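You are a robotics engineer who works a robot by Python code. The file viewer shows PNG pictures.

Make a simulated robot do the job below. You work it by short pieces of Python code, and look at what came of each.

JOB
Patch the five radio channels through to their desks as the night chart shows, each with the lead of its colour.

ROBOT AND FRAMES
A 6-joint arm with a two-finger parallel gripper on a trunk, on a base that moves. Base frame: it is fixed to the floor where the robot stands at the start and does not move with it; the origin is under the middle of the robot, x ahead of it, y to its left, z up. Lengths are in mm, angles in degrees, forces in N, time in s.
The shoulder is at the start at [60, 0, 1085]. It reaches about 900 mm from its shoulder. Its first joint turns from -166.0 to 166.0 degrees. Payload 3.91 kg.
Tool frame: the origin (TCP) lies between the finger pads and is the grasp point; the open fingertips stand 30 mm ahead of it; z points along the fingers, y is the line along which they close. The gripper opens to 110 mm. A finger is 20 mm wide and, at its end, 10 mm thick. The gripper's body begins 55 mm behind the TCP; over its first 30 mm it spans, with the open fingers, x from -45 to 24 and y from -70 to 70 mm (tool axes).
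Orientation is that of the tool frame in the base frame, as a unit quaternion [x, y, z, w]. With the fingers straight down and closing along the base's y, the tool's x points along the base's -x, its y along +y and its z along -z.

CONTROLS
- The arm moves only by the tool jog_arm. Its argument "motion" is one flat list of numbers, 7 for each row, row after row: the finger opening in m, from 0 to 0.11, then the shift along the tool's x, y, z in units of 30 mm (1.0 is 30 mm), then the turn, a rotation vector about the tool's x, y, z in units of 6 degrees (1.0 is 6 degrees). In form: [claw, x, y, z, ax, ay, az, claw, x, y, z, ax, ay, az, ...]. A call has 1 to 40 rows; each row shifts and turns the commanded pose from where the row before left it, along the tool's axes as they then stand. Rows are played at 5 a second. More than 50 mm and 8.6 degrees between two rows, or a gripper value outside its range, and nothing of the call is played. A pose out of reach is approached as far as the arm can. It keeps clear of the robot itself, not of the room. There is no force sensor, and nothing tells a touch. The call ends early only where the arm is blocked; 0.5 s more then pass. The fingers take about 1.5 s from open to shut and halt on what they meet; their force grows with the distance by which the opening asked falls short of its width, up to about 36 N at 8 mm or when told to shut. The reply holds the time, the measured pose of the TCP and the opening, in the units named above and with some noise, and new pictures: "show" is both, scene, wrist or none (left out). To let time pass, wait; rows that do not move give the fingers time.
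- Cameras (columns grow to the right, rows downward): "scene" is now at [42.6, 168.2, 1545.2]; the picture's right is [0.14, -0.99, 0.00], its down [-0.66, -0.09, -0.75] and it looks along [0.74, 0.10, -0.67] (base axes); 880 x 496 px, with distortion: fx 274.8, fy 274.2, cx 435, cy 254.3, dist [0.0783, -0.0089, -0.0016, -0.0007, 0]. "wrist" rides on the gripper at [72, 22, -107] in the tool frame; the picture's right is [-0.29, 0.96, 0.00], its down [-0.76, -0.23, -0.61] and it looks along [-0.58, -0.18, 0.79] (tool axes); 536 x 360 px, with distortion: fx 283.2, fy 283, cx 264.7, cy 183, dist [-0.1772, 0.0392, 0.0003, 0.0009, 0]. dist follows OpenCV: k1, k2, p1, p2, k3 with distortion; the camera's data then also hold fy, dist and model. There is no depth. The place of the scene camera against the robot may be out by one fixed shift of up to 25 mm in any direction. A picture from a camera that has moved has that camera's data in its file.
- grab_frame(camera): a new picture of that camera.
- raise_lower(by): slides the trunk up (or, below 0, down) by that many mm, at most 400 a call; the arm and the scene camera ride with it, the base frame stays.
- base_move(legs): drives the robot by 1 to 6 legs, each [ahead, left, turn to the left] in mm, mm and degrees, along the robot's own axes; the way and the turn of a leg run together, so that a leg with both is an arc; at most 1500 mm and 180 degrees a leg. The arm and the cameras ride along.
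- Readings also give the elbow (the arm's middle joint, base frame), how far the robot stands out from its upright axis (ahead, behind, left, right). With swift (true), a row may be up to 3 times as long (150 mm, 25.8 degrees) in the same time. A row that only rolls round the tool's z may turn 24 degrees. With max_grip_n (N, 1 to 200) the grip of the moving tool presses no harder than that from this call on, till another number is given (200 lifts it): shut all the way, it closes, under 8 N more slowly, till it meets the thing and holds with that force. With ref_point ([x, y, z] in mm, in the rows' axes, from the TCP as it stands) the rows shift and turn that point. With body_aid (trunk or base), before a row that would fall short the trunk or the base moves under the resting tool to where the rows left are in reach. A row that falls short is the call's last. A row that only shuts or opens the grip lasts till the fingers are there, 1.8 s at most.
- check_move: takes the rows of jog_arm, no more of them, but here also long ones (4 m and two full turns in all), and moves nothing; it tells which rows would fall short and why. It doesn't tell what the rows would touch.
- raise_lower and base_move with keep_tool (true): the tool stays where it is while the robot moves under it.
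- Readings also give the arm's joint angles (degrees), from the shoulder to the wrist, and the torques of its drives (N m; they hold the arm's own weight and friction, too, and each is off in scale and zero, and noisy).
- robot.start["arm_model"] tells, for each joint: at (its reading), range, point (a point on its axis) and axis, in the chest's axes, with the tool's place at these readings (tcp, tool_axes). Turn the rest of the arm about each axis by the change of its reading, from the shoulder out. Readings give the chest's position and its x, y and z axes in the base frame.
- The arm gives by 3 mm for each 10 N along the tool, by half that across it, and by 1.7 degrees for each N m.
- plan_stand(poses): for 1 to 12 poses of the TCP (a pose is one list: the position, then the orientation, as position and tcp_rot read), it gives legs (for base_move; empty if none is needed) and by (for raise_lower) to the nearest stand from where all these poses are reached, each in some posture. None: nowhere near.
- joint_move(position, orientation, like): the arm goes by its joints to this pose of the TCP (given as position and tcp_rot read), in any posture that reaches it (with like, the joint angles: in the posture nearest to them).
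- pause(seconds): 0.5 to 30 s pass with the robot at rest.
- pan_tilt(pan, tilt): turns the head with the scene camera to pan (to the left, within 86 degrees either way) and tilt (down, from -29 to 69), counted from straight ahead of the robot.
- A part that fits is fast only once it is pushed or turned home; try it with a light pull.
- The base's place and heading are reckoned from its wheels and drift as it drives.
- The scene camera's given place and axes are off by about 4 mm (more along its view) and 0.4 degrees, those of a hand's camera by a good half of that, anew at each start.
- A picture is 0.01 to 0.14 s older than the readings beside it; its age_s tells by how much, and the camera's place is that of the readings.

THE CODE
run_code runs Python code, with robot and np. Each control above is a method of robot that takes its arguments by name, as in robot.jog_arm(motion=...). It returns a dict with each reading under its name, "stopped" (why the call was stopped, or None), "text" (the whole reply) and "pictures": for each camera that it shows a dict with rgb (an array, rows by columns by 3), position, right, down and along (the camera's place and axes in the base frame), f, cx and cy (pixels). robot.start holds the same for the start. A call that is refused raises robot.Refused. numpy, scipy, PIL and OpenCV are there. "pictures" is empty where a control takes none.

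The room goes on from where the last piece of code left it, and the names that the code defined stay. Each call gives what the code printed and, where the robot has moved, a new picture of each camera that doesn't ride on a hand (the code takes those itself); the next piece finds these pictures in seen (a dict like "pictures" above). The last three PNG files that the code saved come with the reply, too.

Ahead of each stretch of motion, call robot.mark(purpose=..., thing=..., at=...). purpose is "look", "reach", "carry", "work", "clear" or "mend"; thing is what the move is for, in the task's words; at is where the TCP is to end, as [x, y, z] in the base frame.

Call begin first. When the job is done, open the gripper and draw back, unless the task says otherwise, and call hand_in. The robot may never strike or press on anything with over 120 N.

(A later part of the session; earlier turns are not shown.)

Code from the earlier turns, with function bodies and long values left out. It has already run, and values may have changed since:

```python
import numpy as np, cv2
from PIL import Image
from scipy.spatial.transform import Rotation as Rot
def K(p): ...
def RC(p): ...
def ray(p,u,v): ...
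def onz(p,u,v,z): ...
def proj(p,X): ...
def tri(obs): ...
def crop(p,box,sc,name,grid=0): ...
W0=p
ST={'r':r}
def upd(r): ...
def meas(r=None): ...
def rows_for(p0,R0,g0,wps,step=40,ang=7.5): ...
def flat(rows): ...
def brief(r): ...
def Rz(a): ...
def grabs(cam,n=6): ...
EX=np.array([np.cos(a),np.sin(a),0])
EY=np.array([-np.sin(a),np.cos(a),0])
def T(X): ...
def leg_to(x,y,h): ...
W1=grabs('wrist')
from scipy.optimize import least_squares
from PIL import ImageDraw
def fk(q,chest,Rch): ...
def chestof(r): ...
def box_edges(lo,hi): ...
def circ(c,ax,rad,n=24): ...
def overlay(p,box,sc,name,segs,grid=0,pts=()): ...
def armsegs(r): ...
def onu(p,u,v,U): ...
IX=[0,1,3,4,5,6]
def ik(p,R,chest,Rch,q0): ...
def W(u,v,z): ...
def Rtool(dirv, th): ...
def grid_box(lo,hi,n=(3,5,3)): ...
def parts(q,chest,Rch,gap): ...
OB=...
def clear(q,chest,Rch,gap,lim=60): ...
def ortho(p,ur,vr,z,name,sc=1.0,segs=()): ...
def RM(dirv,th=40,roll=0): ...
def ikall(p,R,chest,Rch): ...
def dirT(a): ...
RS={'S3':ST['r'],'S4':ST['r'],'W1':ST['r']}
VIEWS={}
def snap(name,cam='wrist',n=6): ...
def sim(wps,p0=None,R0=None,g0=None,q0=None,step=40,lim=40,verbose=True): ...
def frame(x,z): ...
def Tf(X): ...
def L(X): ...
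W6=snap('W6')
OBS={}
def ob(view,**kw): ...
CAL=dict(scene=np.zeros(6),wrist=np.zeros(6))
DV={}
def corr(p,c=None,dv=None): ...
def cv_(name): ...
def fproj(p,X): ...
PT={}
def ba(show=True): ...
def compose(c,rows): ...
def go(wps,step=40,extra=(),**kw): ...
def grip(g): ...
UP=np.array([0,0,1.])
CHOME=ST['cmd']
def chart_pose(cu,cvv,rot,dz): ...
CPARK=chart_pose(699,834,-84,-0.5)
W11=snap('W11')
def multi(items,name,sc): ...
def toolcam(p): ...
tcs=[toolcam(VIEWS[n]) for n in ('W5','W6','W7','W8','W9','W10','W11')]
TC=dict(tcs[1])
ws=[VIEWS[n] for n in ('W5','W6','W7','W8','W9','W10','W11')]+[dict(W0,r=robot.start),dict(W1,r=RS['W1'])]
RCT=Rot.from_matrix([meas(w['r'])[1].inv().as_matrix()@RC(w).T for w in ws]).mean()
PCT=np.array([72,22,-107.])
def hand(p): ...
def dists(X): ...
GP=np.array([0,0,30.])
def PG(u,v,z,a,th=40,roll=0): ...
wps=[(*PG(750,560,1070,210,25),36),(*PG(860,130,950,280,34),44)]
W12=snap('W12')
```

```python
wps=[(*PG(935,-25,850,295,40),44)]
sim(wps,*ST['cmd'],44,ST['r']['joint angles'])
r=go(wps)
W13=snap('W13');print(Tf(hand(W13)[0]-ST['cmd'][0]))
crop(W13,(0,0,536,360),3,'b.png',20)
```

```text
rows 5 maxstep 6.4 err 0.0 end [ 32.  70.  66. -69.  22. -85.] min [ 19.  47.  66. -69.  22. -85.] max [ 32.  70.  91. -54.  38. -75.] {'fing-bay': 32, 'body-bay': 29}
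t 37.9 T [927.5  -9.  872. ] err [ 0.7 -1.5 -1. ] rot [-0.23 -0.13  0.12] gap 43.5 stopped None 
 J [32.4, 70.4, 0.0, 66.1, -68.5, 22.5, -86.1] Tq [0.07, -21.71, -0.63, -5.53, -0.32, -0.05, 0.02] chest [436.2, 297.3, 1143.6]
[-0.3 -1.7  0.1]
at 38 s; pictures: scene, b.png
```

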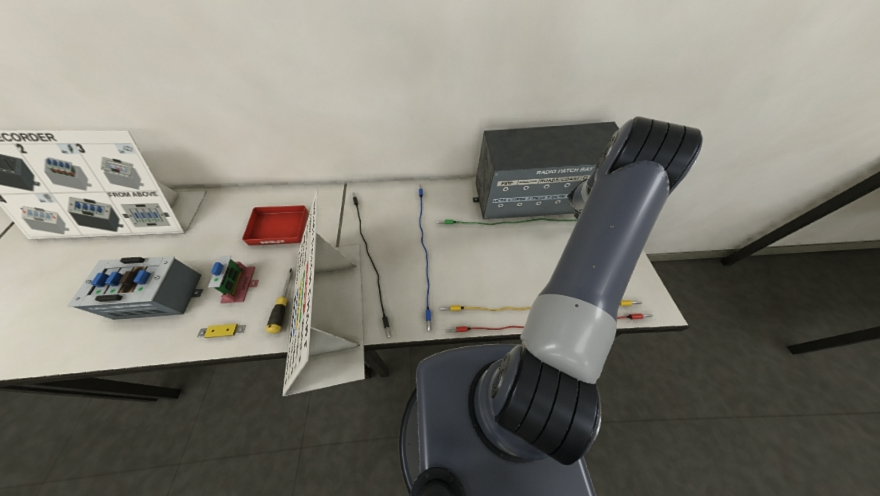

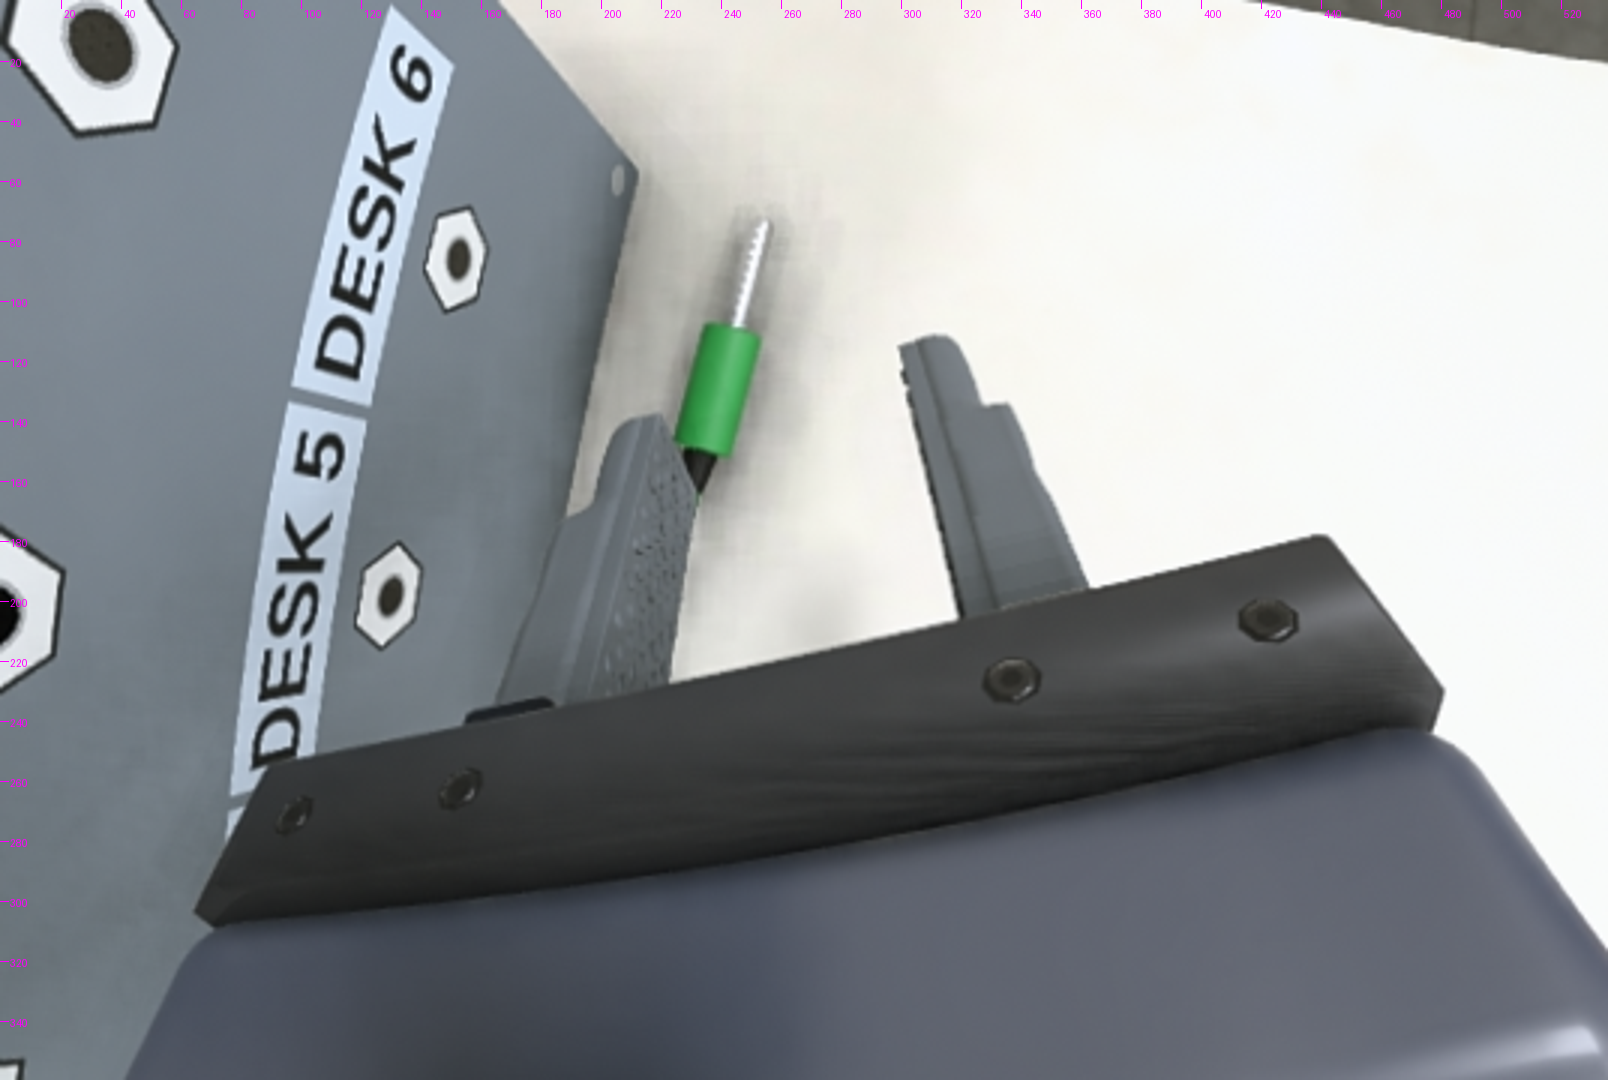

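```python
GRID=np.array([998.,275.,866.,0.,64.,76.])  # u,v,z of L1, yaw, pitch across, pitch up
def jack(n,g=None):
    g=GRID if g is None else g
    k=int(n[1])-1;return W(g[0],g[1],g[2])-k*g[4]*Rz(g[3]).apply(EY)+(g[5]*UP if n[0]=='U' else 0)
def rect(p,X,half=16,sc=10):
    a_=np.arange(-half*sc,half*sc+1)/sc;ey=Rz(GRID[3]).apply(EY)
    P_=X+(-a_)[None,:,None]*ey+(-a_)[:,None,None]*UP
    uv=fproj(p,P_.reshape(-1,3)).reshape(len(a_),len(a_),2).astype(np.float32)
    ok=(uv[...,0]>0)&(uv[...,0]<p['rgb'].shape[1]-1)&(uv[...,1]>0)&(uv[...,1]<p['rgb'].shape[0]-1)
    return cv2.remap(p['rgb'],uv[...,0],uv[...,1],cv2.INTER_CUBIC),P_,ok
def hexc(view,n,uv0=None):
    p=cv_(view);X=jack(n)
    if uv0 is not None:
        o,d=ray(p,*uv0);nn=Rz(GRID[3]).apply(EX);X=o+d*((X-o)@nn)/(d@nn)
    im,P_,ok=rect(p,X,12);g=im.astype(float).mean(2);bg=np.median(g[[0,-1]]);hi=np.percentile(g,92)
    m=(g>(bg+hi)/2).astype(np.uint8);k,lab,st,ce=cv2.connectedComponentsWithStats(m)
    i=1+np.argmax(st[1:,4]);c=cv2.convexHull(np.argwhere(lab==i)[:,::-1].astype(np.int32));M=cv2.moments(c)
    cx,cy=M['m10']/M['m00'],M['m01']/M['m00'];Xc=P_[0,0]+cx*(P_[0,1]-P_[0,0])+cy*(P_[1,0]-P_[0,0])
    return tuple(fproj(p,Xc)[0]),M['m00']/100,im
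ims=[]
todo=[('W12','U5',(71,15)),('W12','U4',(72,97)),('W12','U3',(78,184.5)),('W12','L5',(129,48)),('W12','L4',(131.5,111.5)),('W12','L3',(136,177.5)),('W13','L6',(152,85.5)),('W13','L5',(129.5,197.5))]+[(v,n,OBS[n][v]) for n in ('U1','U2','U3','U4','L1','L2','L3','L4') for v in OBS[n] if v[0]=='W']
for v,n,uv in todo:
    c,ar,im=hexc(v,n,uv);print(v,n,np.round(c,2),np.round(np.array(c)-uv,1),round(ar));ims.append(im)
    if 140<ar<260: ob(v,**{n:c})
ims+= [ims[0]*0]*(-len(ims)%6)
Image.fromarray(np.vstack([np.hstack(ims[i:i+6]) for i in range(0,len(ims),6)])).save('a.png')
Image.fromarray(rect(cv_('W13'),onu(cv_('W13'),33,15,998),12,30)[0]).save('b.png')
S13=snap('S13','scene');crop(S13,(480,175,600,230),12,'c.png',10)
```

```text
W12 U5 [71.4 15.4] [0.4 0.4] 225
W12 U4 [72.09 97.68] [0.1 0.7] 224
W12 U3 [ 78.29 184.7 ] [0.3 0.2] 223
W12 L5 [128.9   48.01] [-0.1  0. ] 222
W12 L4 [131.29 111.58] [-0.2  0.1] 221
W12 L3 [136.28 177.47] [ 0.3 -0. ] 224
W13 L6 [151.89  85.89] [-0.1  0.4] 218
W13 L5 [129.35 198.27] [-0.2  0.8] 219
W5 U1 [418.73 178.43] [0.  0.4] 230
W6 U1 [146.4  179.36] [0.1 0.4] 244
W6 U2 [121.84 141.69] [-0.2  0.2] 235
W7 U2 [ 29.59 254.93] [-0.1 -0.1] 223
W8 U2 [ 31.11 250.26] [-0.2  0.1] 226
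W6 U3 [94.72 97.97] [ 0. -0.] 232
W6 U4 [65.49 48.39] [0.5 0.4] 226
W7 L1 [ 83.1 249.5] [0.3 0.3] 222
W8 L1 [ 83.54 246.14] [0.3 0.3] 224
W6 L1 [151.71 155.2 ] [0.  0.5] 232
W7 L2 [ 42.85 207.38] [-0.2  0.1] 220
W8 L2 [ 44.1  204.31] [0.1 0.3] 223
W6 L2 [131.35 121.37] [ 0.1 -0.3] 208
W6 L3 [109.6   83.35] [ 0.3 -0.3] 223
W6 L4 [86.27 41.31] [ 0.3 -0.7] 204
at 38 s; pictures: a.png, b.png, c.png
```

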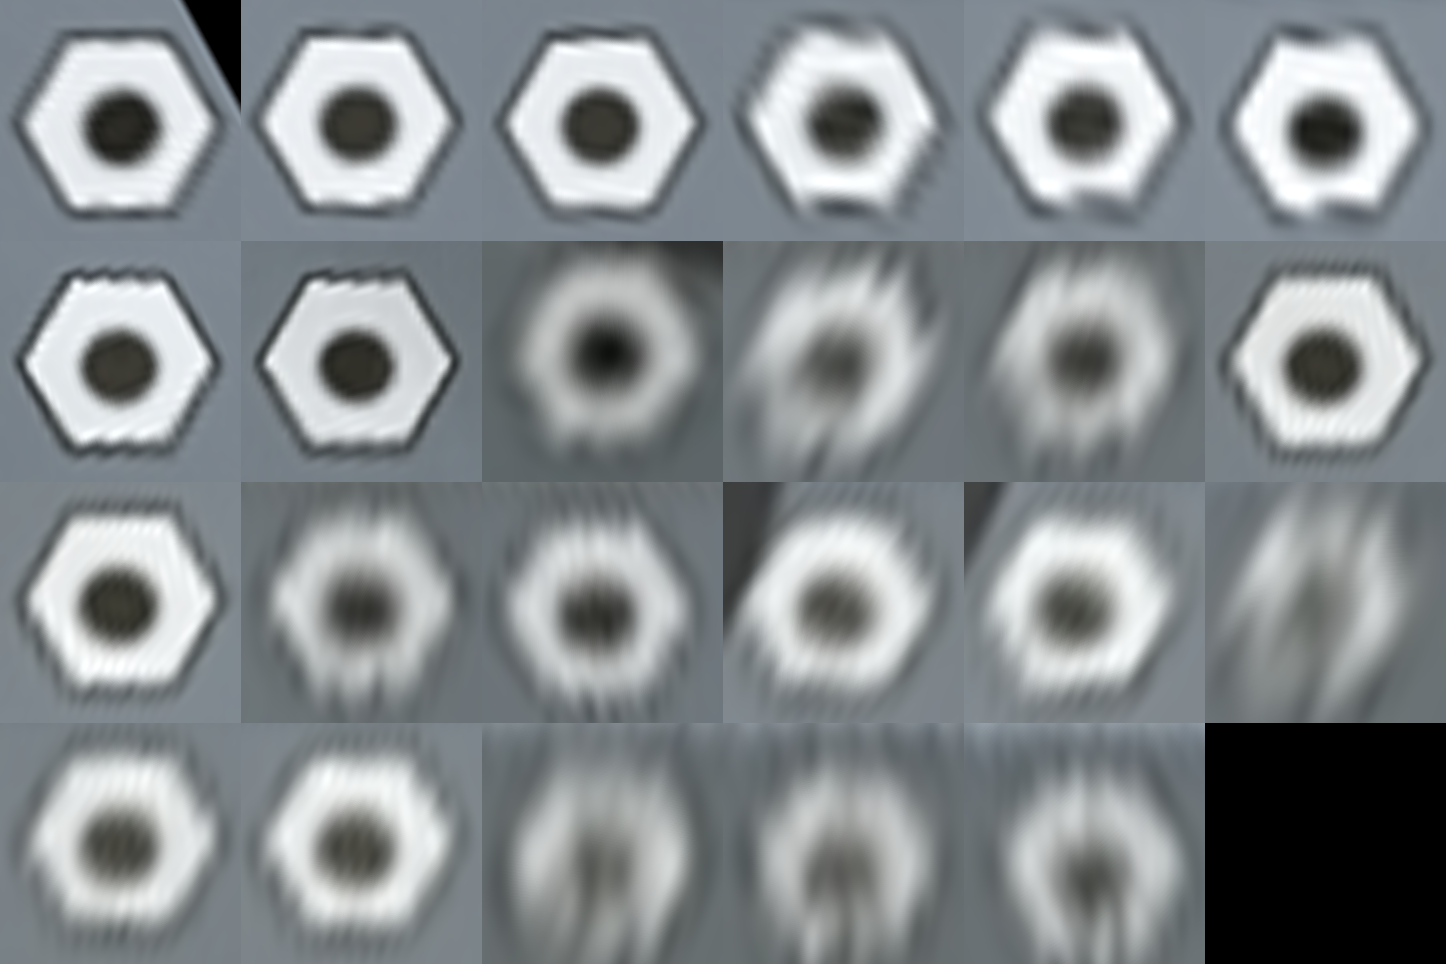

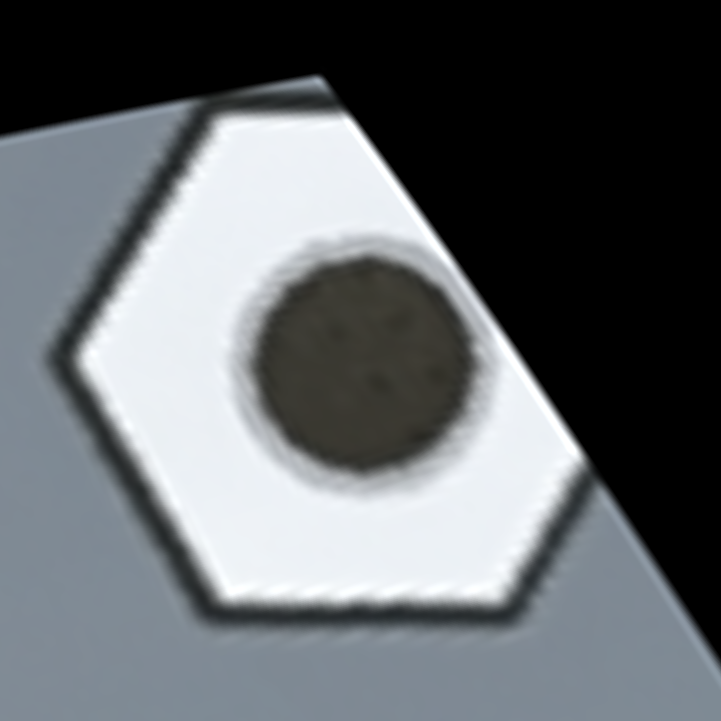

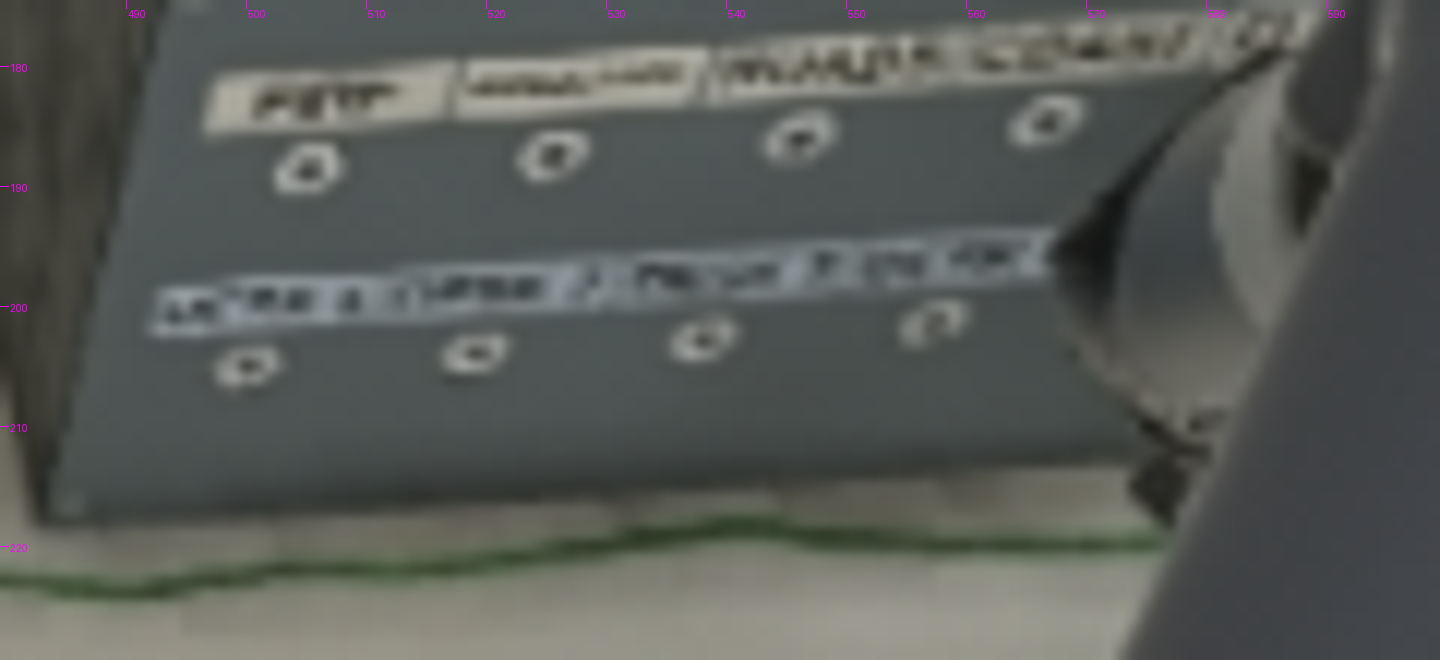

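```python
ob('S13',U1=(505.1,188.4),U2=(525.5,187.2),U3=(546.1,185.8),U4=(566.6,184.5),L1=(500.1,204.9),L2=(519.1,203.8),L3=(538.1,202.7),L4=(557.2,201.5))
ob('W13',U6=(33.0,15.0))
for k in ('cBR','rblack','rblue','tray','tc'): OBS.pop(k,None)
isj=lambda k:len(k)==2 and k[0] in 'UL' and k[1].isdigit()
def ba(show=True,sp=.25,sr=.04):
    global GRID
    free=[k for k in OBS if len(OBS[k])>1 and not isj(k)];js=[k for k in OBS if isj(k)];names=free+js
    vs=sorted({v for k in names for v in OBS[k]})
    X0=[tri([(cv_(v),*uv) for v,uv in OBS[k].items()])[0] for k in free]
    idx={v:[i for i,k in enumerate(names) if v in OBS[k]] for v in vs};UV={v:np.array([OBS[names[i]][v] for i in idx[v]]) for v in vs}
    SG={v:np.array([[.2 if isj(names[i]) and v[0]=='W' else .45] for i in idx[v]]) for v in vs};nv=len(vs)
    def f(x,det=False):
        cs=dict(scene=x[:6],wrist=x[6:12]);g=x[12:18];dv=x[18:18+6*nv].reshape(-1,6);X=np.r_[x[18+6*nv:].reshape(-1,3),[jack(k,g) for k in js]]
        res=[x[:6]/[14,14,14,.4,.4,.4],x[6:12]/[1.5,1.5,2.5,.2,.2,.2],(dv/([sp]*3+[sr]*3)).ravel()];D={}
        for j,v in enumerate(vs):
            p=VIEWS[v];e=fproj(corr(p,cs[p['cam']],dv[j]),X[idx[v]])-UV[v];res.append((e/SG[v]).ravel());D[v]=e
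        return D if det else np.concatenate(res)
    s_=least_squares(f,np.r_[CAL['scene'],CAL['wrist'],GRID,np.zeros(6*nv),np.ravel(X0)],loss='soft_l1',f_scale=2.5,x_scale='jac',max_nfev=30)
    x=s_.x;CAL['scene']=x[:6];CAL['wrist']=x[6:12];GRID=x[12:18]
    for j,v in enumerate(vs): DV[v]=x[18+6*j:24+6*j]
    X=x[18+6*nv:].reshape(-1,3);D=f(x,True);sd=np.sqrt(np.diag(np.linalg.inv(s_.jac.T@s_.jac)))
    print('scene',x[:6].round(2),'wrist',x[6:12].round(2),'sd',sd[6:12].round(2),'\ngrid',GRID.round(2),sd[12:18].round(2),'cost',round(s_.cost,1))
    for i,k in enumerate(names):
        if i<len(free): PT[k]=X[i]
        if show: print(k,Tf(X[i]) if i<len(free) else '',{v:round(float(np.linalg.norm(D[v][idx[v].index(i)])),1) for v in OBS[k]})
    if show: print({v:DV[v].round(2).tolist() for v in vs if v[0]=='W'})
ba()
multi([(W13,(210,60,275,175)),(W12,(165,0,205,45))],'a.png',10)
```

```text
scene [ 1.504e+01 -5.520e+00 -2.850e+00 -3.500e-01  1.000e-02 -1.900e-01] wrist [-0.26 -0.13 -3.56 -0.19  0.16  0.07] sd [0.6  0.44 0.46 0.06 0.07 0.07] 
grid [9.9836e+02 2.7598e+02 8.6930e+02 1.7000e-01 6.3990e+01 7.4790e+01] [0.4  0.49 0.63 0.09 0.11 0.2 ] cost 39.0
cTL [ 842.   398.  1063.9] {'W5': 0.5, 'S5': 1.5}
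lred [ 806.6  225.9 1000.4] {'W5': 0.3, 'S5': 0.8, 'W6': 0.3}
lgreen [782.9 225.  960.3] {'W5': 0.4, 'S5': 0.6, 'W6': 0.1}
lyel [759.1 224.9 919.4] {'W5': 0.6, 'S5': 0.7, 'W6': 0.2}
bTL [ 998.8  324.7 1021.4] {'W5': 0.2, 'S5': 0.4}
bluef [1137.7  541.9  808. ] {'W5': 0.3, 'S5': 0.5}
redL [608.1 448.8 807.9] {'S5': 0.1, 'W6': 0.0}
foot [884.5 395.8 801.9] {'S5': 0.1, 'W6': 0.0}
bTLb [1186.8  326.  1016.4] {'S5': 0.3, 'W6': 0.1}
kF [629.9 658.7 805.6] {'W9': 0.1, 'W11': 0.1}
kB [658.  666.3 809.7] {'W9': 0.3, 'W11': 0.3}
kT [601.3 651.1 804.4] {'W9': 0.4, 'W11': 0.5, 'S9': 0.2}
led [ 768.5 1095.5  888.7] {'W9': 0.5, 'W11': 0.3, 'W10': 0.6, 'S9': 0.3}
lug [ 793.7 1049.8  810.2] {'W9': 0.5, 'W11': 0.4, 'W10': 0.2, 'S9': 0.4}
U1  {'W5': 0.2, 'S5': 0.5, 'W6': 0.0, 'S13': 0.2}
U2  {'S5': 0.2, 'W6': 0.1, 'W7': 0.1, 'W8': 0.2, 'S13': 0.1}
U3  {'S5': 0.4, 'W6': 0.2, 'W12': 0.2, 'S13': 0.2}
U4  {'S5': 0.2, 'W6': 0.1, 'W12': 0.3, 'S13': 0.1}
L2  {'W7': 0.1, 'W8': 0.2, 'W6': 0.2, 'S13': 0.2}
L1  {'W7': 0.1, 'W8': 0.1, 'W6': 0.1, 'S13': 0.1}
L3  {'W6': 0.0, 'W12': 0.2, 'S13': 0.2}
L4  {'W6': 0.1, 'W12': 0.1, 'S13': 0.3}
L6  {'S9': 0.1, 'W13': 0.1}
U6  {'S9': 0.3, 'W13': 0.0}
U5  {'S9': 0.3, 'W12': 0.1}
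L5  {'W12': 0.2, 'W13': 0.1}
{'W10': [-0.08, -0.06, 0.01, 0.01, -0.01, -0.01], 'W11': [0.06, 0.17, 0.05, -0.02, 0.03, -0.01], 'W12': [-0.23, -0.28, -0.33, 0.01, -0.04, 0.0], 'W13': [0.17, 0.29, 0.39, -0.02, 0.02, -0.01], 'W5': [0.08, 0.01, -0.09, -0.0, 0.02, 0.03], 'W6': [-0.18, -0.22, -0.14, 0.03, -0.02, 0.0], 'W7': [0.3, 0.27, 0.18, -0.02, 0.05, -0.03], 'W8': [-0.11, -0.07, -0.01, -0.0, -0.01, 0.01], 'W9': [-0.02, -0.11, -0.07, 0.01, -0.02, 0.02]}
at 38 s; pictures: a.png
```

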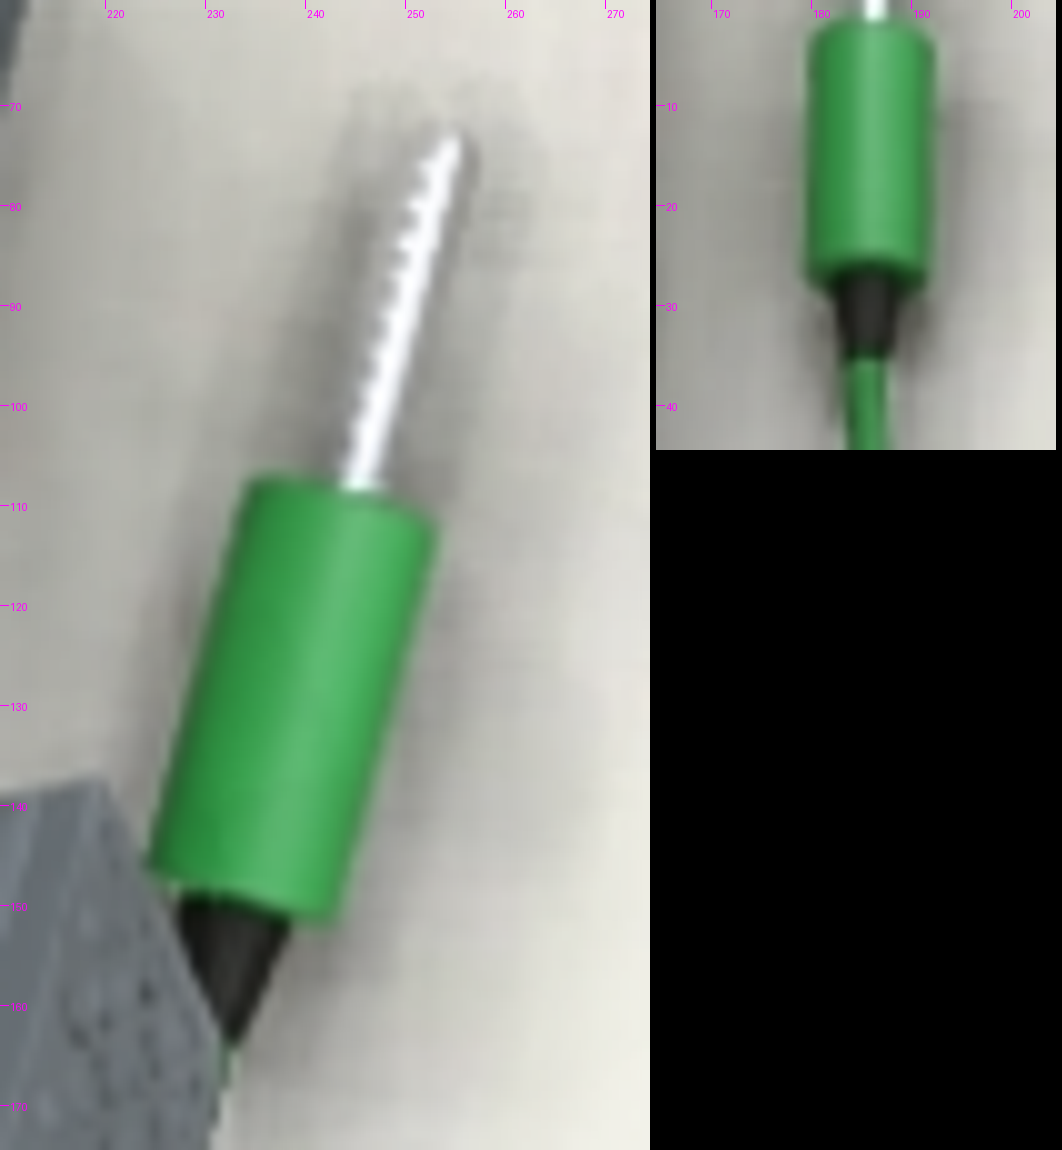

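```python
from scipy.ndimage import map_coordinates,gaussian_filter1d
def chan(rgb,col):
    R_,G_,B_=[rgb[...,i].astype(float) for i in range(3)]
    return dict(green=G_-(R_+B_)/2,red=R_-(G_+B_)/2,blue=B_-(R_+G_)/2,yellow=(R_+G_)/2-B_,black=-(R_+G_+B_)/3)[col]
def axis_of(yaw,pitch): return Rz(yaw).apply(EX)*np.cos(np.radians(pitch))+UP*np.sin(np.radians(pitch))
def ring(c,d,rad,n=72):
    e1=np.cross(d,[.1,.2,.97]);e1/=np.linalg.norm(e1);e2=np.cross(d,e1);t=np.linspace(0,2*np.pi,n,endpoint=False)
    return c+rad*(np.cos(t)[:,None]*e1+np.sin(t)[:,None]*e2)
BL,BR_,PL=30.,7.,30.
def barrel(F,d,Lb=None,rb=None):
    Lb=Lb or BL;rb=rb or BR_;return np.r_[ring(F,d,rb),ring(F-Lb*d,d,rb)]
def edges(p,F,d,col,rng,bad=None,Lb=None,rb=None):
    uv=fproj(p,barrel(F,d,Lb,rb));h=cv2.convexHull(uv.astype(np.float32))[:,0].astype(float);c=h.mean(0);C=chan(p['rgb'],col)
    h2=np.r_[h,h[:1]];s_=np.r_[0,np.cumsum(np.linalg.norm(np.diff(h2,axis=0),axis=1))];out=[]
    ax=fproj(p,[F,F-(Lb or BL)*d]);au=(ax[0]-ax[1])/np.linalg.norm(ax[0]-ax[1]);pxmm=np.linalg.norm(fproj(p,F+p['right'])[0]-ax[0])
    for t in np.arange(0,s_[-1],1.):
        i=np.searchsorted(s_,t,'right')-1;e=h2[i+1]-h2[i];x=h2[i]+e*(t-s_[i])/(s_[i+1]-s_[i]);n=np.array([e[1],-e[0]])/np.linalg.norm(e)
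        if n@(x-c)<0:n=-n
        lat=abs(np.cross(au,x-ax[0]))/pxmm
        if n@au<-.5 and lat<5: continue
        if n@au>.5 and lat<1 and False: continue
        k=np.arange(-rng,rng+.01,.1);P_=x+k[:,None]*n
        if P_.min()<1 or P_[:,0].max()>C.shape[1]-2 or P_[:,1].max()>C.shape[0]-2: continue
        if bad is not None and bad[int(round(x[1])),int(round(x[0]))]: continue
        pr=map_coordinates(C,[P_[:,1],P_[:,0]],order=1);g=-gaussian_filter1d(pr,5,order=1,mode='nearest')*10;j=np.argmax(g)
        if g[j]>6 and 2<j<len(k)-3: out.append((*P_[j],*n))
    return np.array(out).reshape(-1,4)
def fingermask(p,gap,grow=2):
    m=np.zeros(p['rgb'].shape[:2],np.uint8);g=gap/2+.6
    for s_ in (1,-1):
        X=np.array([[x,s_*y,z] for x in (-10,10) for y,z in ((g,30),(g+9,30),(g,-54),(g+15,-54),(g+13,2))])
        cv2.fillConvexPoly(m,cv2.convexHull(np.round(fproj(TC,X)).astype(np.int32)),1)
    cv2.fillPoly(m,[np.array([[0,360],[60,300],[88,252],[442,176],[484,230],[536,300],[536,360]])],1)
    return cv2.dilate(m,np.ones((2*grow+1,2*grow+1),np.uint8))>0
def mkTC():
    global TC
    p=dict(W13,position=PCT.copy());p['right'],p['down'],p['along']=RCT.as_matrix().T;TC=corr(p)
mkTC()
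def fitplug(views,col,x0,free=(0,1,2,3),sig=None,draw='a.png',sc=8):
    # x = u,v,z of the barrel's front centre, yaw, pitch, length, radius
    x=np.array(list(x0)+[BL,BR_][len(x0)-5:],float);free=list(free);ps=[cv_(v) for v in views];xp=x.copy()
    bads=[fingermask(p,p['r']['finger_gap']) if p['cam']=='wrist' else None for p in ps]
    for rng in (6,4,2.5,2,2):
        E=[edges(p,W(*x[:3]),axis_of(*x[3:5]),col,rng,b,x[5],x[6]) for p,b in zip(ps,bads)]
        def f(y):
            z=x.copy();z[free]=y;B=barrel(W(*z[:3]),axis_of(*z[3:5]),z[5],z[6])
            res=[((fproj(p,B)@e[:,2:].T).max(0)-(e[:,:2]*e[:,2:]).sum(1))/.5 for p,e in zip(ps,E) if len(e)]
            if sig is not None: res.append(((z-xp)/sig)[free])
            return np.concatenate(res)
        s_=least_squares(f,x[free],loss='soft_l1',f_scale=1.);x[free]=s_.x
    print(col,x.round(2),'n',[len(e) for e in E],'rms',round(float(np.sqrt(np.mean(s_.fun**2))*.5),2))
    if draw: showplug(ps,W(*x[:3]),axis_of(*x[3:5]),draw,sc,E)
    return x
def showplug(ps,F,d,name,sc=8,E=None,extra=()):
    ims=[]
    for i,p in enumerate(ps):
        uv=fproj(p,np.r_[barrel(F,d),[F+(PL+6)*d,F-45*d],np.reshape(extra,(-1,3))]);lo=np.maximum(uv.min(0)-14,0).astype(int);hi=np.minimum(uv.max(0)+14,p['rgb'].shape[1::-1]).astype(int)
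        box=(lo[0],lo[1],hi[0],hi[1]);crop(p,box,sc,'_t.png',10);im=Image.open('_t.png').copy();dr=ImageDraw.Draw(im)
        for X in (barrel(F,d),np.r_[ring(F,d,3.15),ring(F+(PL-3)*d,d,3.15),ring(F+PL*d,d,1.)]):
            h=cv2.convexHull(fproj(p,X).astype(np.float32))[:,0];h=(np.r_[h,h[:1]]-lo+.5)*sc;dr.line([tuple(a_) for a_ in h],fill='magenta')
        for X in np.reshape(extra,(-1,3)):
            a_=(fproj(p,X)[0]-lo+.5)*sc;dr.ellipse([a_[0]-3,a_[1]-3,a_[0]+3,a_[1]+3],outline='red')
        if E is not None:
            for e in E[i]:
                a_=(e[:2]-lo+.5)*sc;dr.point(tuple(a_),fill='cyan')
        ims.append(im)
    o=Image.new('RGB',(sum(i.width+6 for i in ims),max(i.height for i in ims)));x=0
    for i in ims: o.paste(i,(x,0));x+=i.width+6
    o.save(name);import os;os.remove('_t.png')
X,e=tri([(cv_('W13'),243.7,109.5),(cv_('W12'),186,4.5)]);print(Tf(X),e)
gx=fitplug(['W12','W13'],'green',[*Tf(X),-92,0],free=(0,1,2,3,4,5,6))
gx=fitplug(['W12','W13'],'green',[*Tf(X),-92,0],free=(0,1,2,3,5,6))
print('bay corner',[Tf(onu(cv_('W13'),*uv,999.4)) for uv in [(212,57.5),(189,168)]],[Tf(onu(cv_('W12'),*uv,999)) for uv in [(160,20),(171,190)]])
```

```text
[963.8 -52.4 805. ] [array([-0., -0.]), array([0., 0.])]
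green [963.4  -50.88 805.54 -90.51  -6.77  28.62   7.01] n [56, 96] rms 0.21
green [962.34 -51.42 806.69 -95.41   0.    29.34   6.62] n [57, 97] rms 0.19
bay corner [array([999.4, -91.3, 802.7]), array([999.4,  -1.7, 800.8])] [array([999. , -40.4, 804.3]), array([999. , 167.3, 801.3])]
at 38 s; pictures: a.png
```

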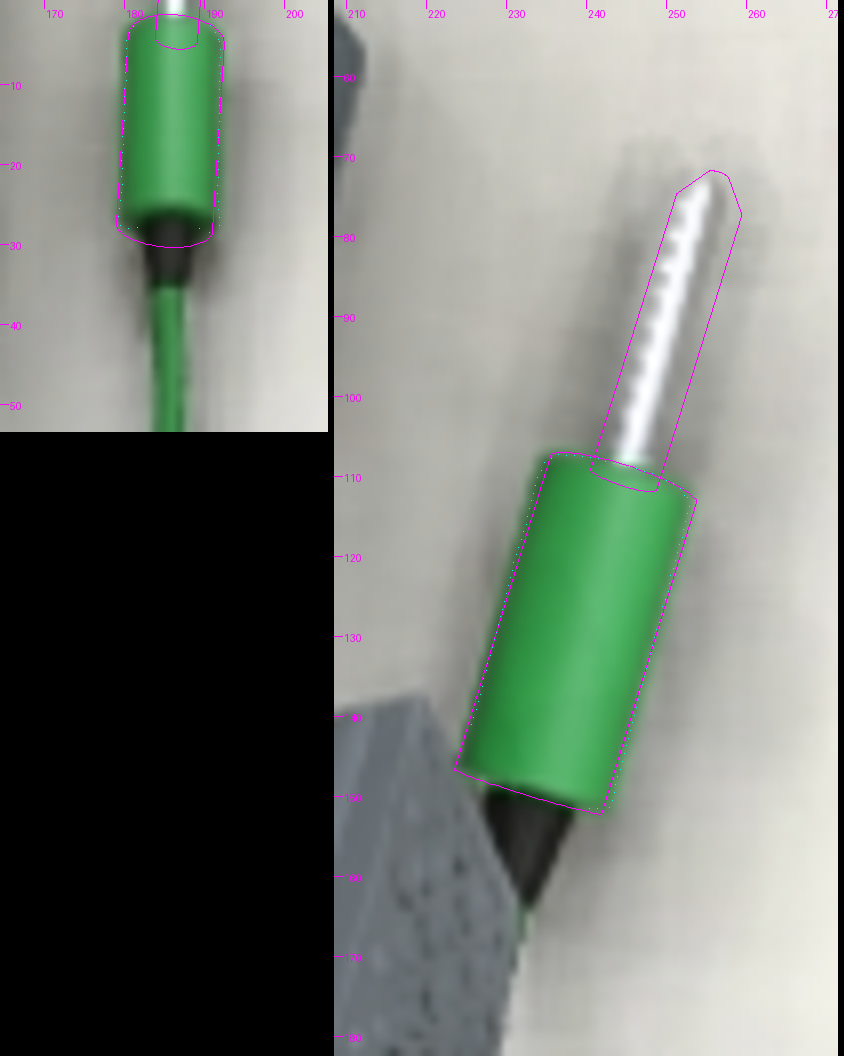

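```python
from scipy.spatial import ConvexHull
def sdist(uv,P_):
    eq=ConvexHull(uv).equations;return (P_@eq[:,:2].T+eq[:,2]).max(1)
def fitplug(views,col,x0,free=(0,1,2,3),sig=None,draw='a.png',sc=8,rngs=(6,4,2.5,2,2),ps=None,quiet=False):
    x=np.array(list(x0)+[BL,BR_][len(x0)-5:],float);free=list(free);ps=ps or [cv_(v) for v in views];xp=x.copy()
    bads=[fingermask(p,p['r']['finger_gap']) if p['cam']=='wrist' else None for p in ps]
    for rng in rngs:
        E=[edges(p,W(*x[:3]),axis_of(*x[3:5]),col,rng,b,x[5],x[6]) for p,b in zip(ps,bads)]
        def f(y):
            z=x.copy();z[free]+=y;B=barrel(W(*z[:3]),axis_of(*z[3:5]),z[5],z[6])
            res=[sdist(fproj(p,B),e[:,:2])/.5 for p,e in zip(ps,E) if len(e)]
            if sig is not None: res.append(((z-xp)/sig)[free])
            return np.concatenate(res)
        s_=least_squares(f,np.zeros(len(free))+1e-3,loss='soft_l1',f_scale=1.,diff_step=None);x[free]+=s_.x
    if not quiet: print(col,x.round(2).tolist(),'n',[len(e) for e in E],'rms',round(float(np.sqrt(np.mean(s_.fun**2))*.5),2))
    if draw: showplug(ps,W(*x[:3]),axis_of(*x[3:5]),draw,sc,E)
    return x
gx=fitplug(['W12','W13'],'green',[*Tf(X),-92,0],free=(0,1,2,3,4,5,6))
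gx=fitplug(['W12','W13'],'green',[*Tf(X),-92,0],free=(0,1,2,3,5,6))
gx=fitplug(['W12','W13'],'green',[*Tf(X),-92,0],free=(0,1,2,3,4))
gx=fitplug(['W12','W13'],'green',[*Tf(X),-92,0],free=(0,1,2,3))
```

```text
green [963.28, -51.05, 805.67, -91.56, -4.74, 28.77, 7.03] n [55, 97] rms 0.17
green [962.98, -51.35, 806.43, -93.25, 0.0, 29.31, 7.04] n [57, 98] rms 0.13
green [963.01, -51.36, 806.37, -92.9, -0.96, 30.0, 7.0] n [58, 98] rms 0.21
green [962.93, -51.42, 806.58, -93.23, 0.0, 30.0, 7.0] n [58, 98] rms 0.21
at 38 s; pictures: a.png
```

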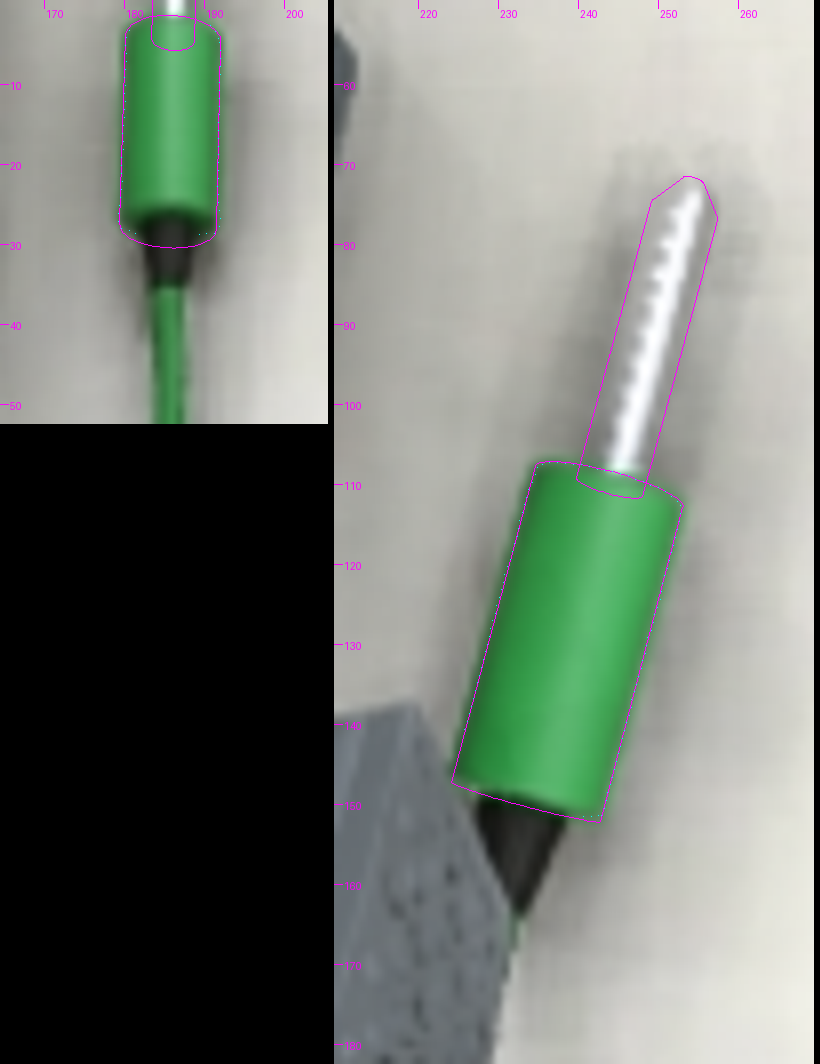

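```python
GRID_=GRID.copy();OB['bay']=(np.array([998.4,-94,700]),np.array([1188,326,1021.]));OB['ZT']=799.5
def herr(p):
    h=hand(p);return h[0]-ST['cmd'][0],np.degrees((h[1]*ST['cmd'][1].inv()).as_rotvec())
e=herr(W13)[0]
p,R=PG(949,-42.5,806.6,284)
wps=[(p-e+22*UP,R,56,20),(p-e+5*UP,R,56,10),(p-e,R,56,5)]
sim([(w[0]+e,*w[1:]) for w in wps],*ST['cmd'],44,ST['r']['joint angles'])
robot.mark(purpose='reach',thing='green lead, right plug',at=L(p))
r=go(wps)
W14=snap('W14');print('hand-target',Tf(hand(W14)[0]-p),herr(W14)[1].round(2))
gx2=fitplug(['W12','W13','W14'],'green',gx,free=(0,1,2,3,4,5,6))
crop(W14,(0,0,536,360),3,'b.png',20)
```

```text
rows 5 maxstep 6.5 err 0.0 end [ 31.  80.  53. -61.  32. -85.] min [ 31.  70.  53. -68.  22. -87.] max [ 32.  80.  66. -59.  33. -85.] {'fing-bay': 11, 'fing-table': 1, 'body-bay': 5, 'flange-bay': 34}
t 39.1 T [945.  -23.2 830.1] err [ 0.3 -1.1  0.6] rot [ 0.03 -0.34 -0.08] gap 55.5 stopped None 
 J [30.9, 80.1, 0.0, 52.2, -59.8, 32.2, -86.1] Tq [0.04, -22.66, -0.67, -6.53, -0.39, -0.03, -0.06] chest [436.3, 297.3, 1143.6]
hand-target [ 0.6 -0.9  1.7] [0.2  0.07 0.12]
green [963.23, -52.33, 805.57, -91.64, -4.7, 29.27, 7.07] n [55, 100, 133] rms 0.4
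at 39 s; pictures: scene, a.png, b.png
```

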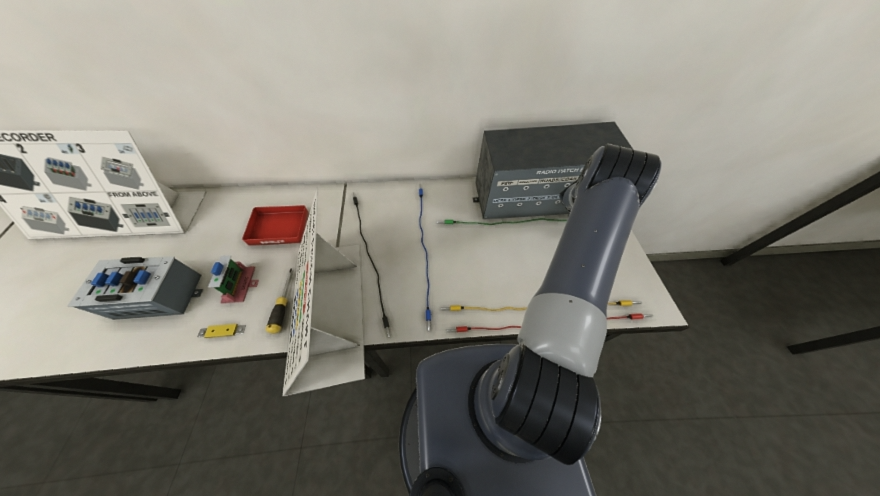

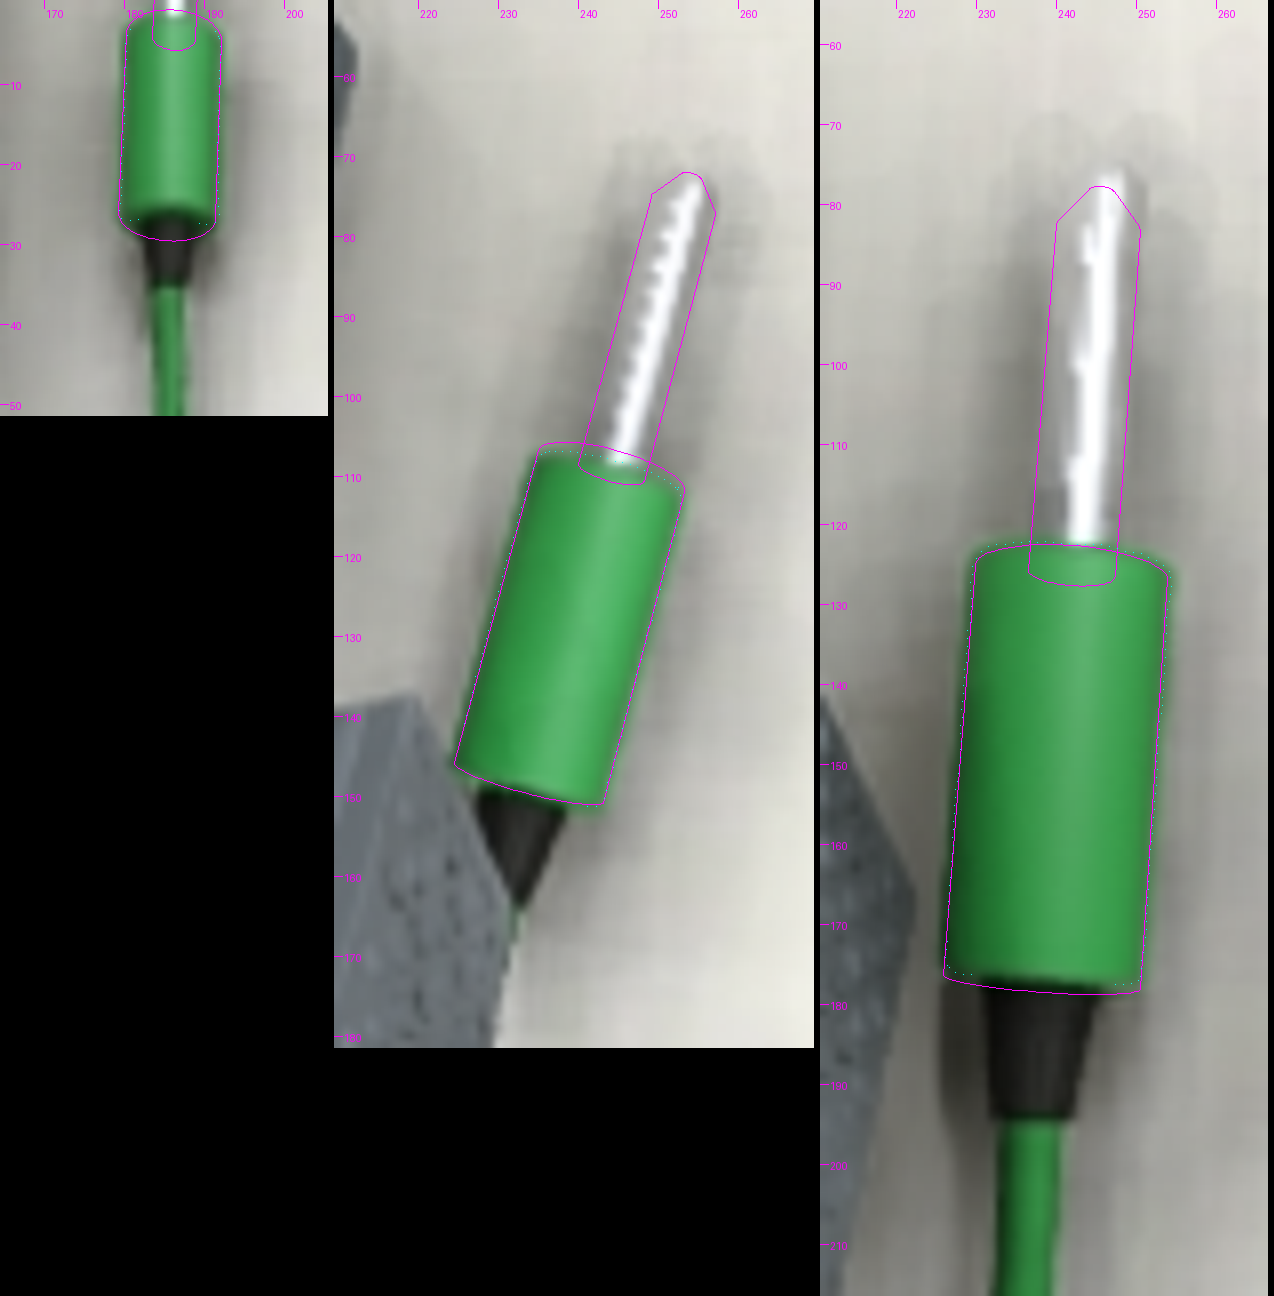

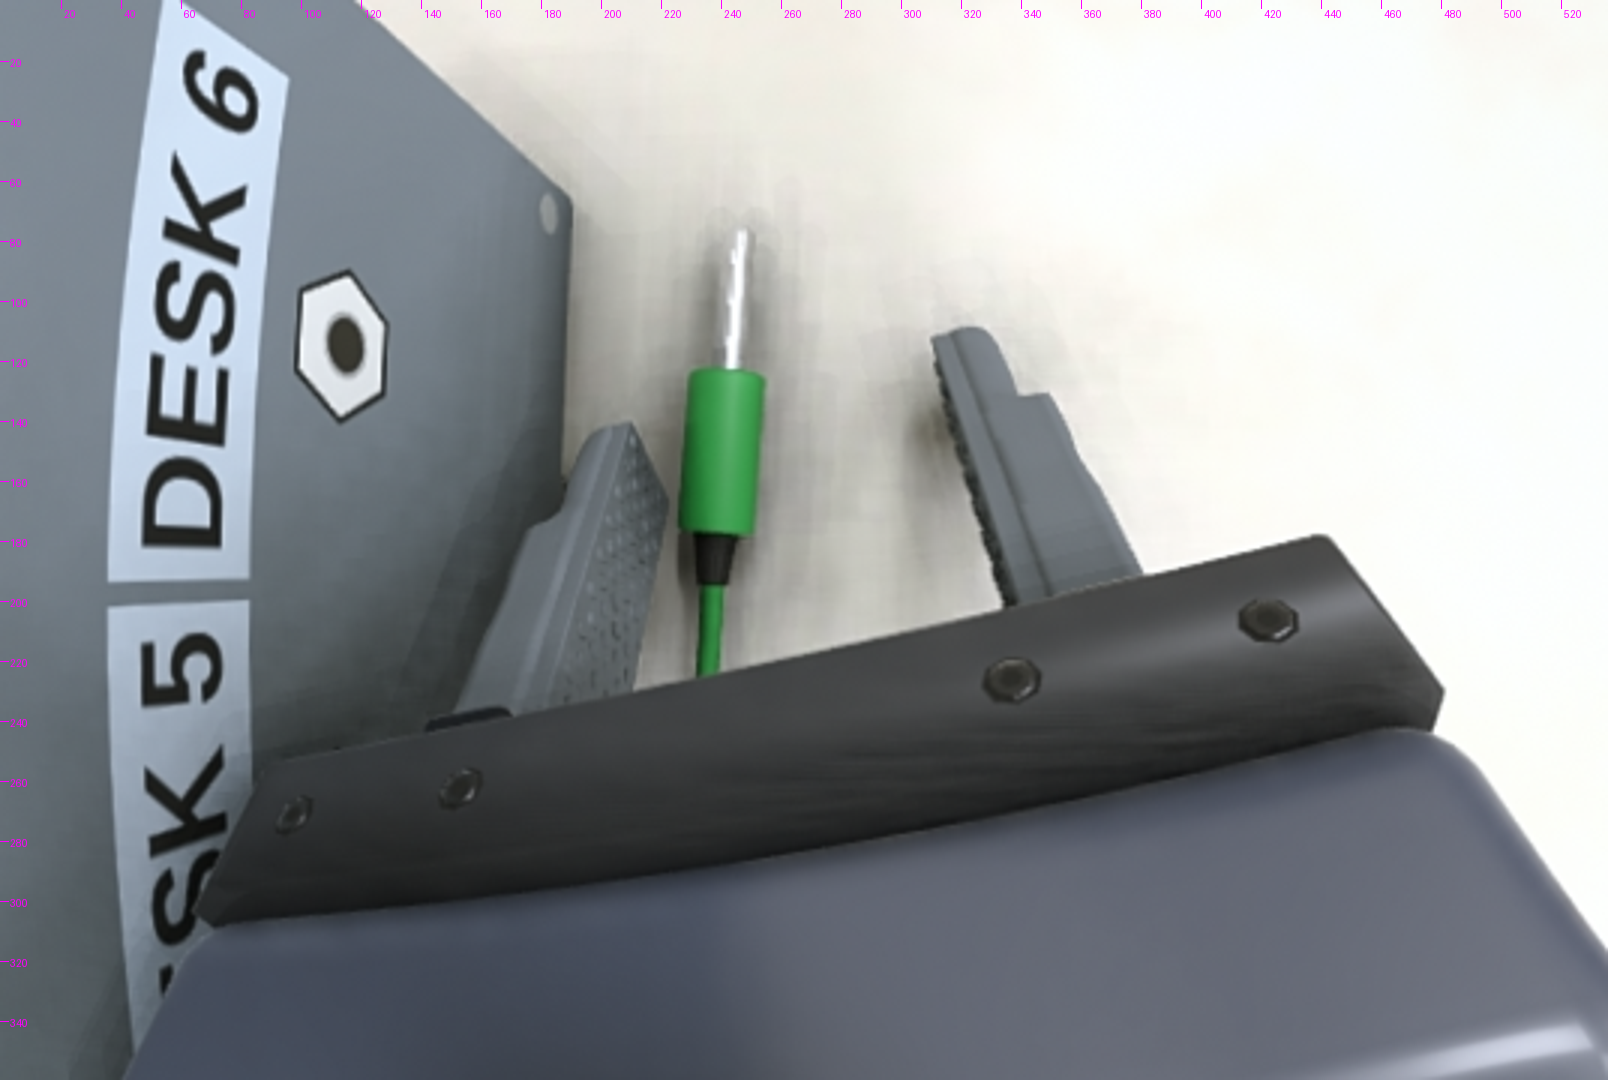

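```python
c,ar,im=hexc('W14','L6',(113.5,115));print(c,ar,fproj(cv_('W14'),jack('L6')));ob('W14',L6=c)
ob('W14',screw=(182.6,70.8),gF=(242.2,124.8));ob('W13',screw=(205.6,59.2),gF=(243.7,109.7));ob('W12',gF=(186,4.3))
ba(False,sp=.4,sr=.06);mkTC();print({v:DV[v].round(2).tolist() for v in ('W12','W13','W14')},Tf(PT['gF']))
def handc(name):
    p=cv_(name);Rw=Rot.from_matrix(RC(p).T@RC(TC));return p['position']-Rw.apply(TC['position']),Rw
h=handc('W14');print('G',Tf(h[0]+h[1].apply(GP)),'corner',Tf(h[0]+h[1].apply([-10,28,30])),Tf(h[0]+h[1].apply([-10,-28,30])))
gx2=fitplug(['W12','W13','W14'],'green',gx,free=(0,1,2,3,5,6))
gx2=fitplug(['W12','W13','W14'],'green',gx,free=(0,1,2,3,4,5,6))
```

```text
(np.float64(114.14161656862095), np.float64(114.54801882884077)) 234.485 [[115.02573471 118.12578329]]
scene [14.81 -5.15 -2.44 -0.32  0.04 -0.18] wrist [-0.26  0.06 -4.07 -0.22  0.14  0.12] sd [0.64 0.5  0.6  0.06 0.07 0.08] 
grid [9.9856e+02 2.7566e+02 8.7019e+02 9.0000e-02 6.3960e+01 7.4680e+01] [0.49 0.6  0.79 0.1  0.13 0.21] cost 36.1
{'W12': [-0.29, -0.64, -0.57, 0.02, -0.05, 0.01], 'W13': [0.19, -0.05, 0.16, -0.0, 0.02, 0.01], 'W14': [0.04, 0.76, 0.44, -0.02, 0.0, -0.02]} [962.7 -51.7 807.8]
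G [949.6 -42.5 807.8] corner [920.6 -41.9 801.4] [974.9 -28.2 801.3]
green [962.34, -51.21, 808.68, -93.06, 0.0, 29.5, 7.0] n [57, 97, 135] rms 0.18
green [962.59, -51.01, 807.87, -91.96, -3.69, 29.1, 7.0] n [55, 96, 133] rms 0.18
at 39 s; pictures: a.png
```

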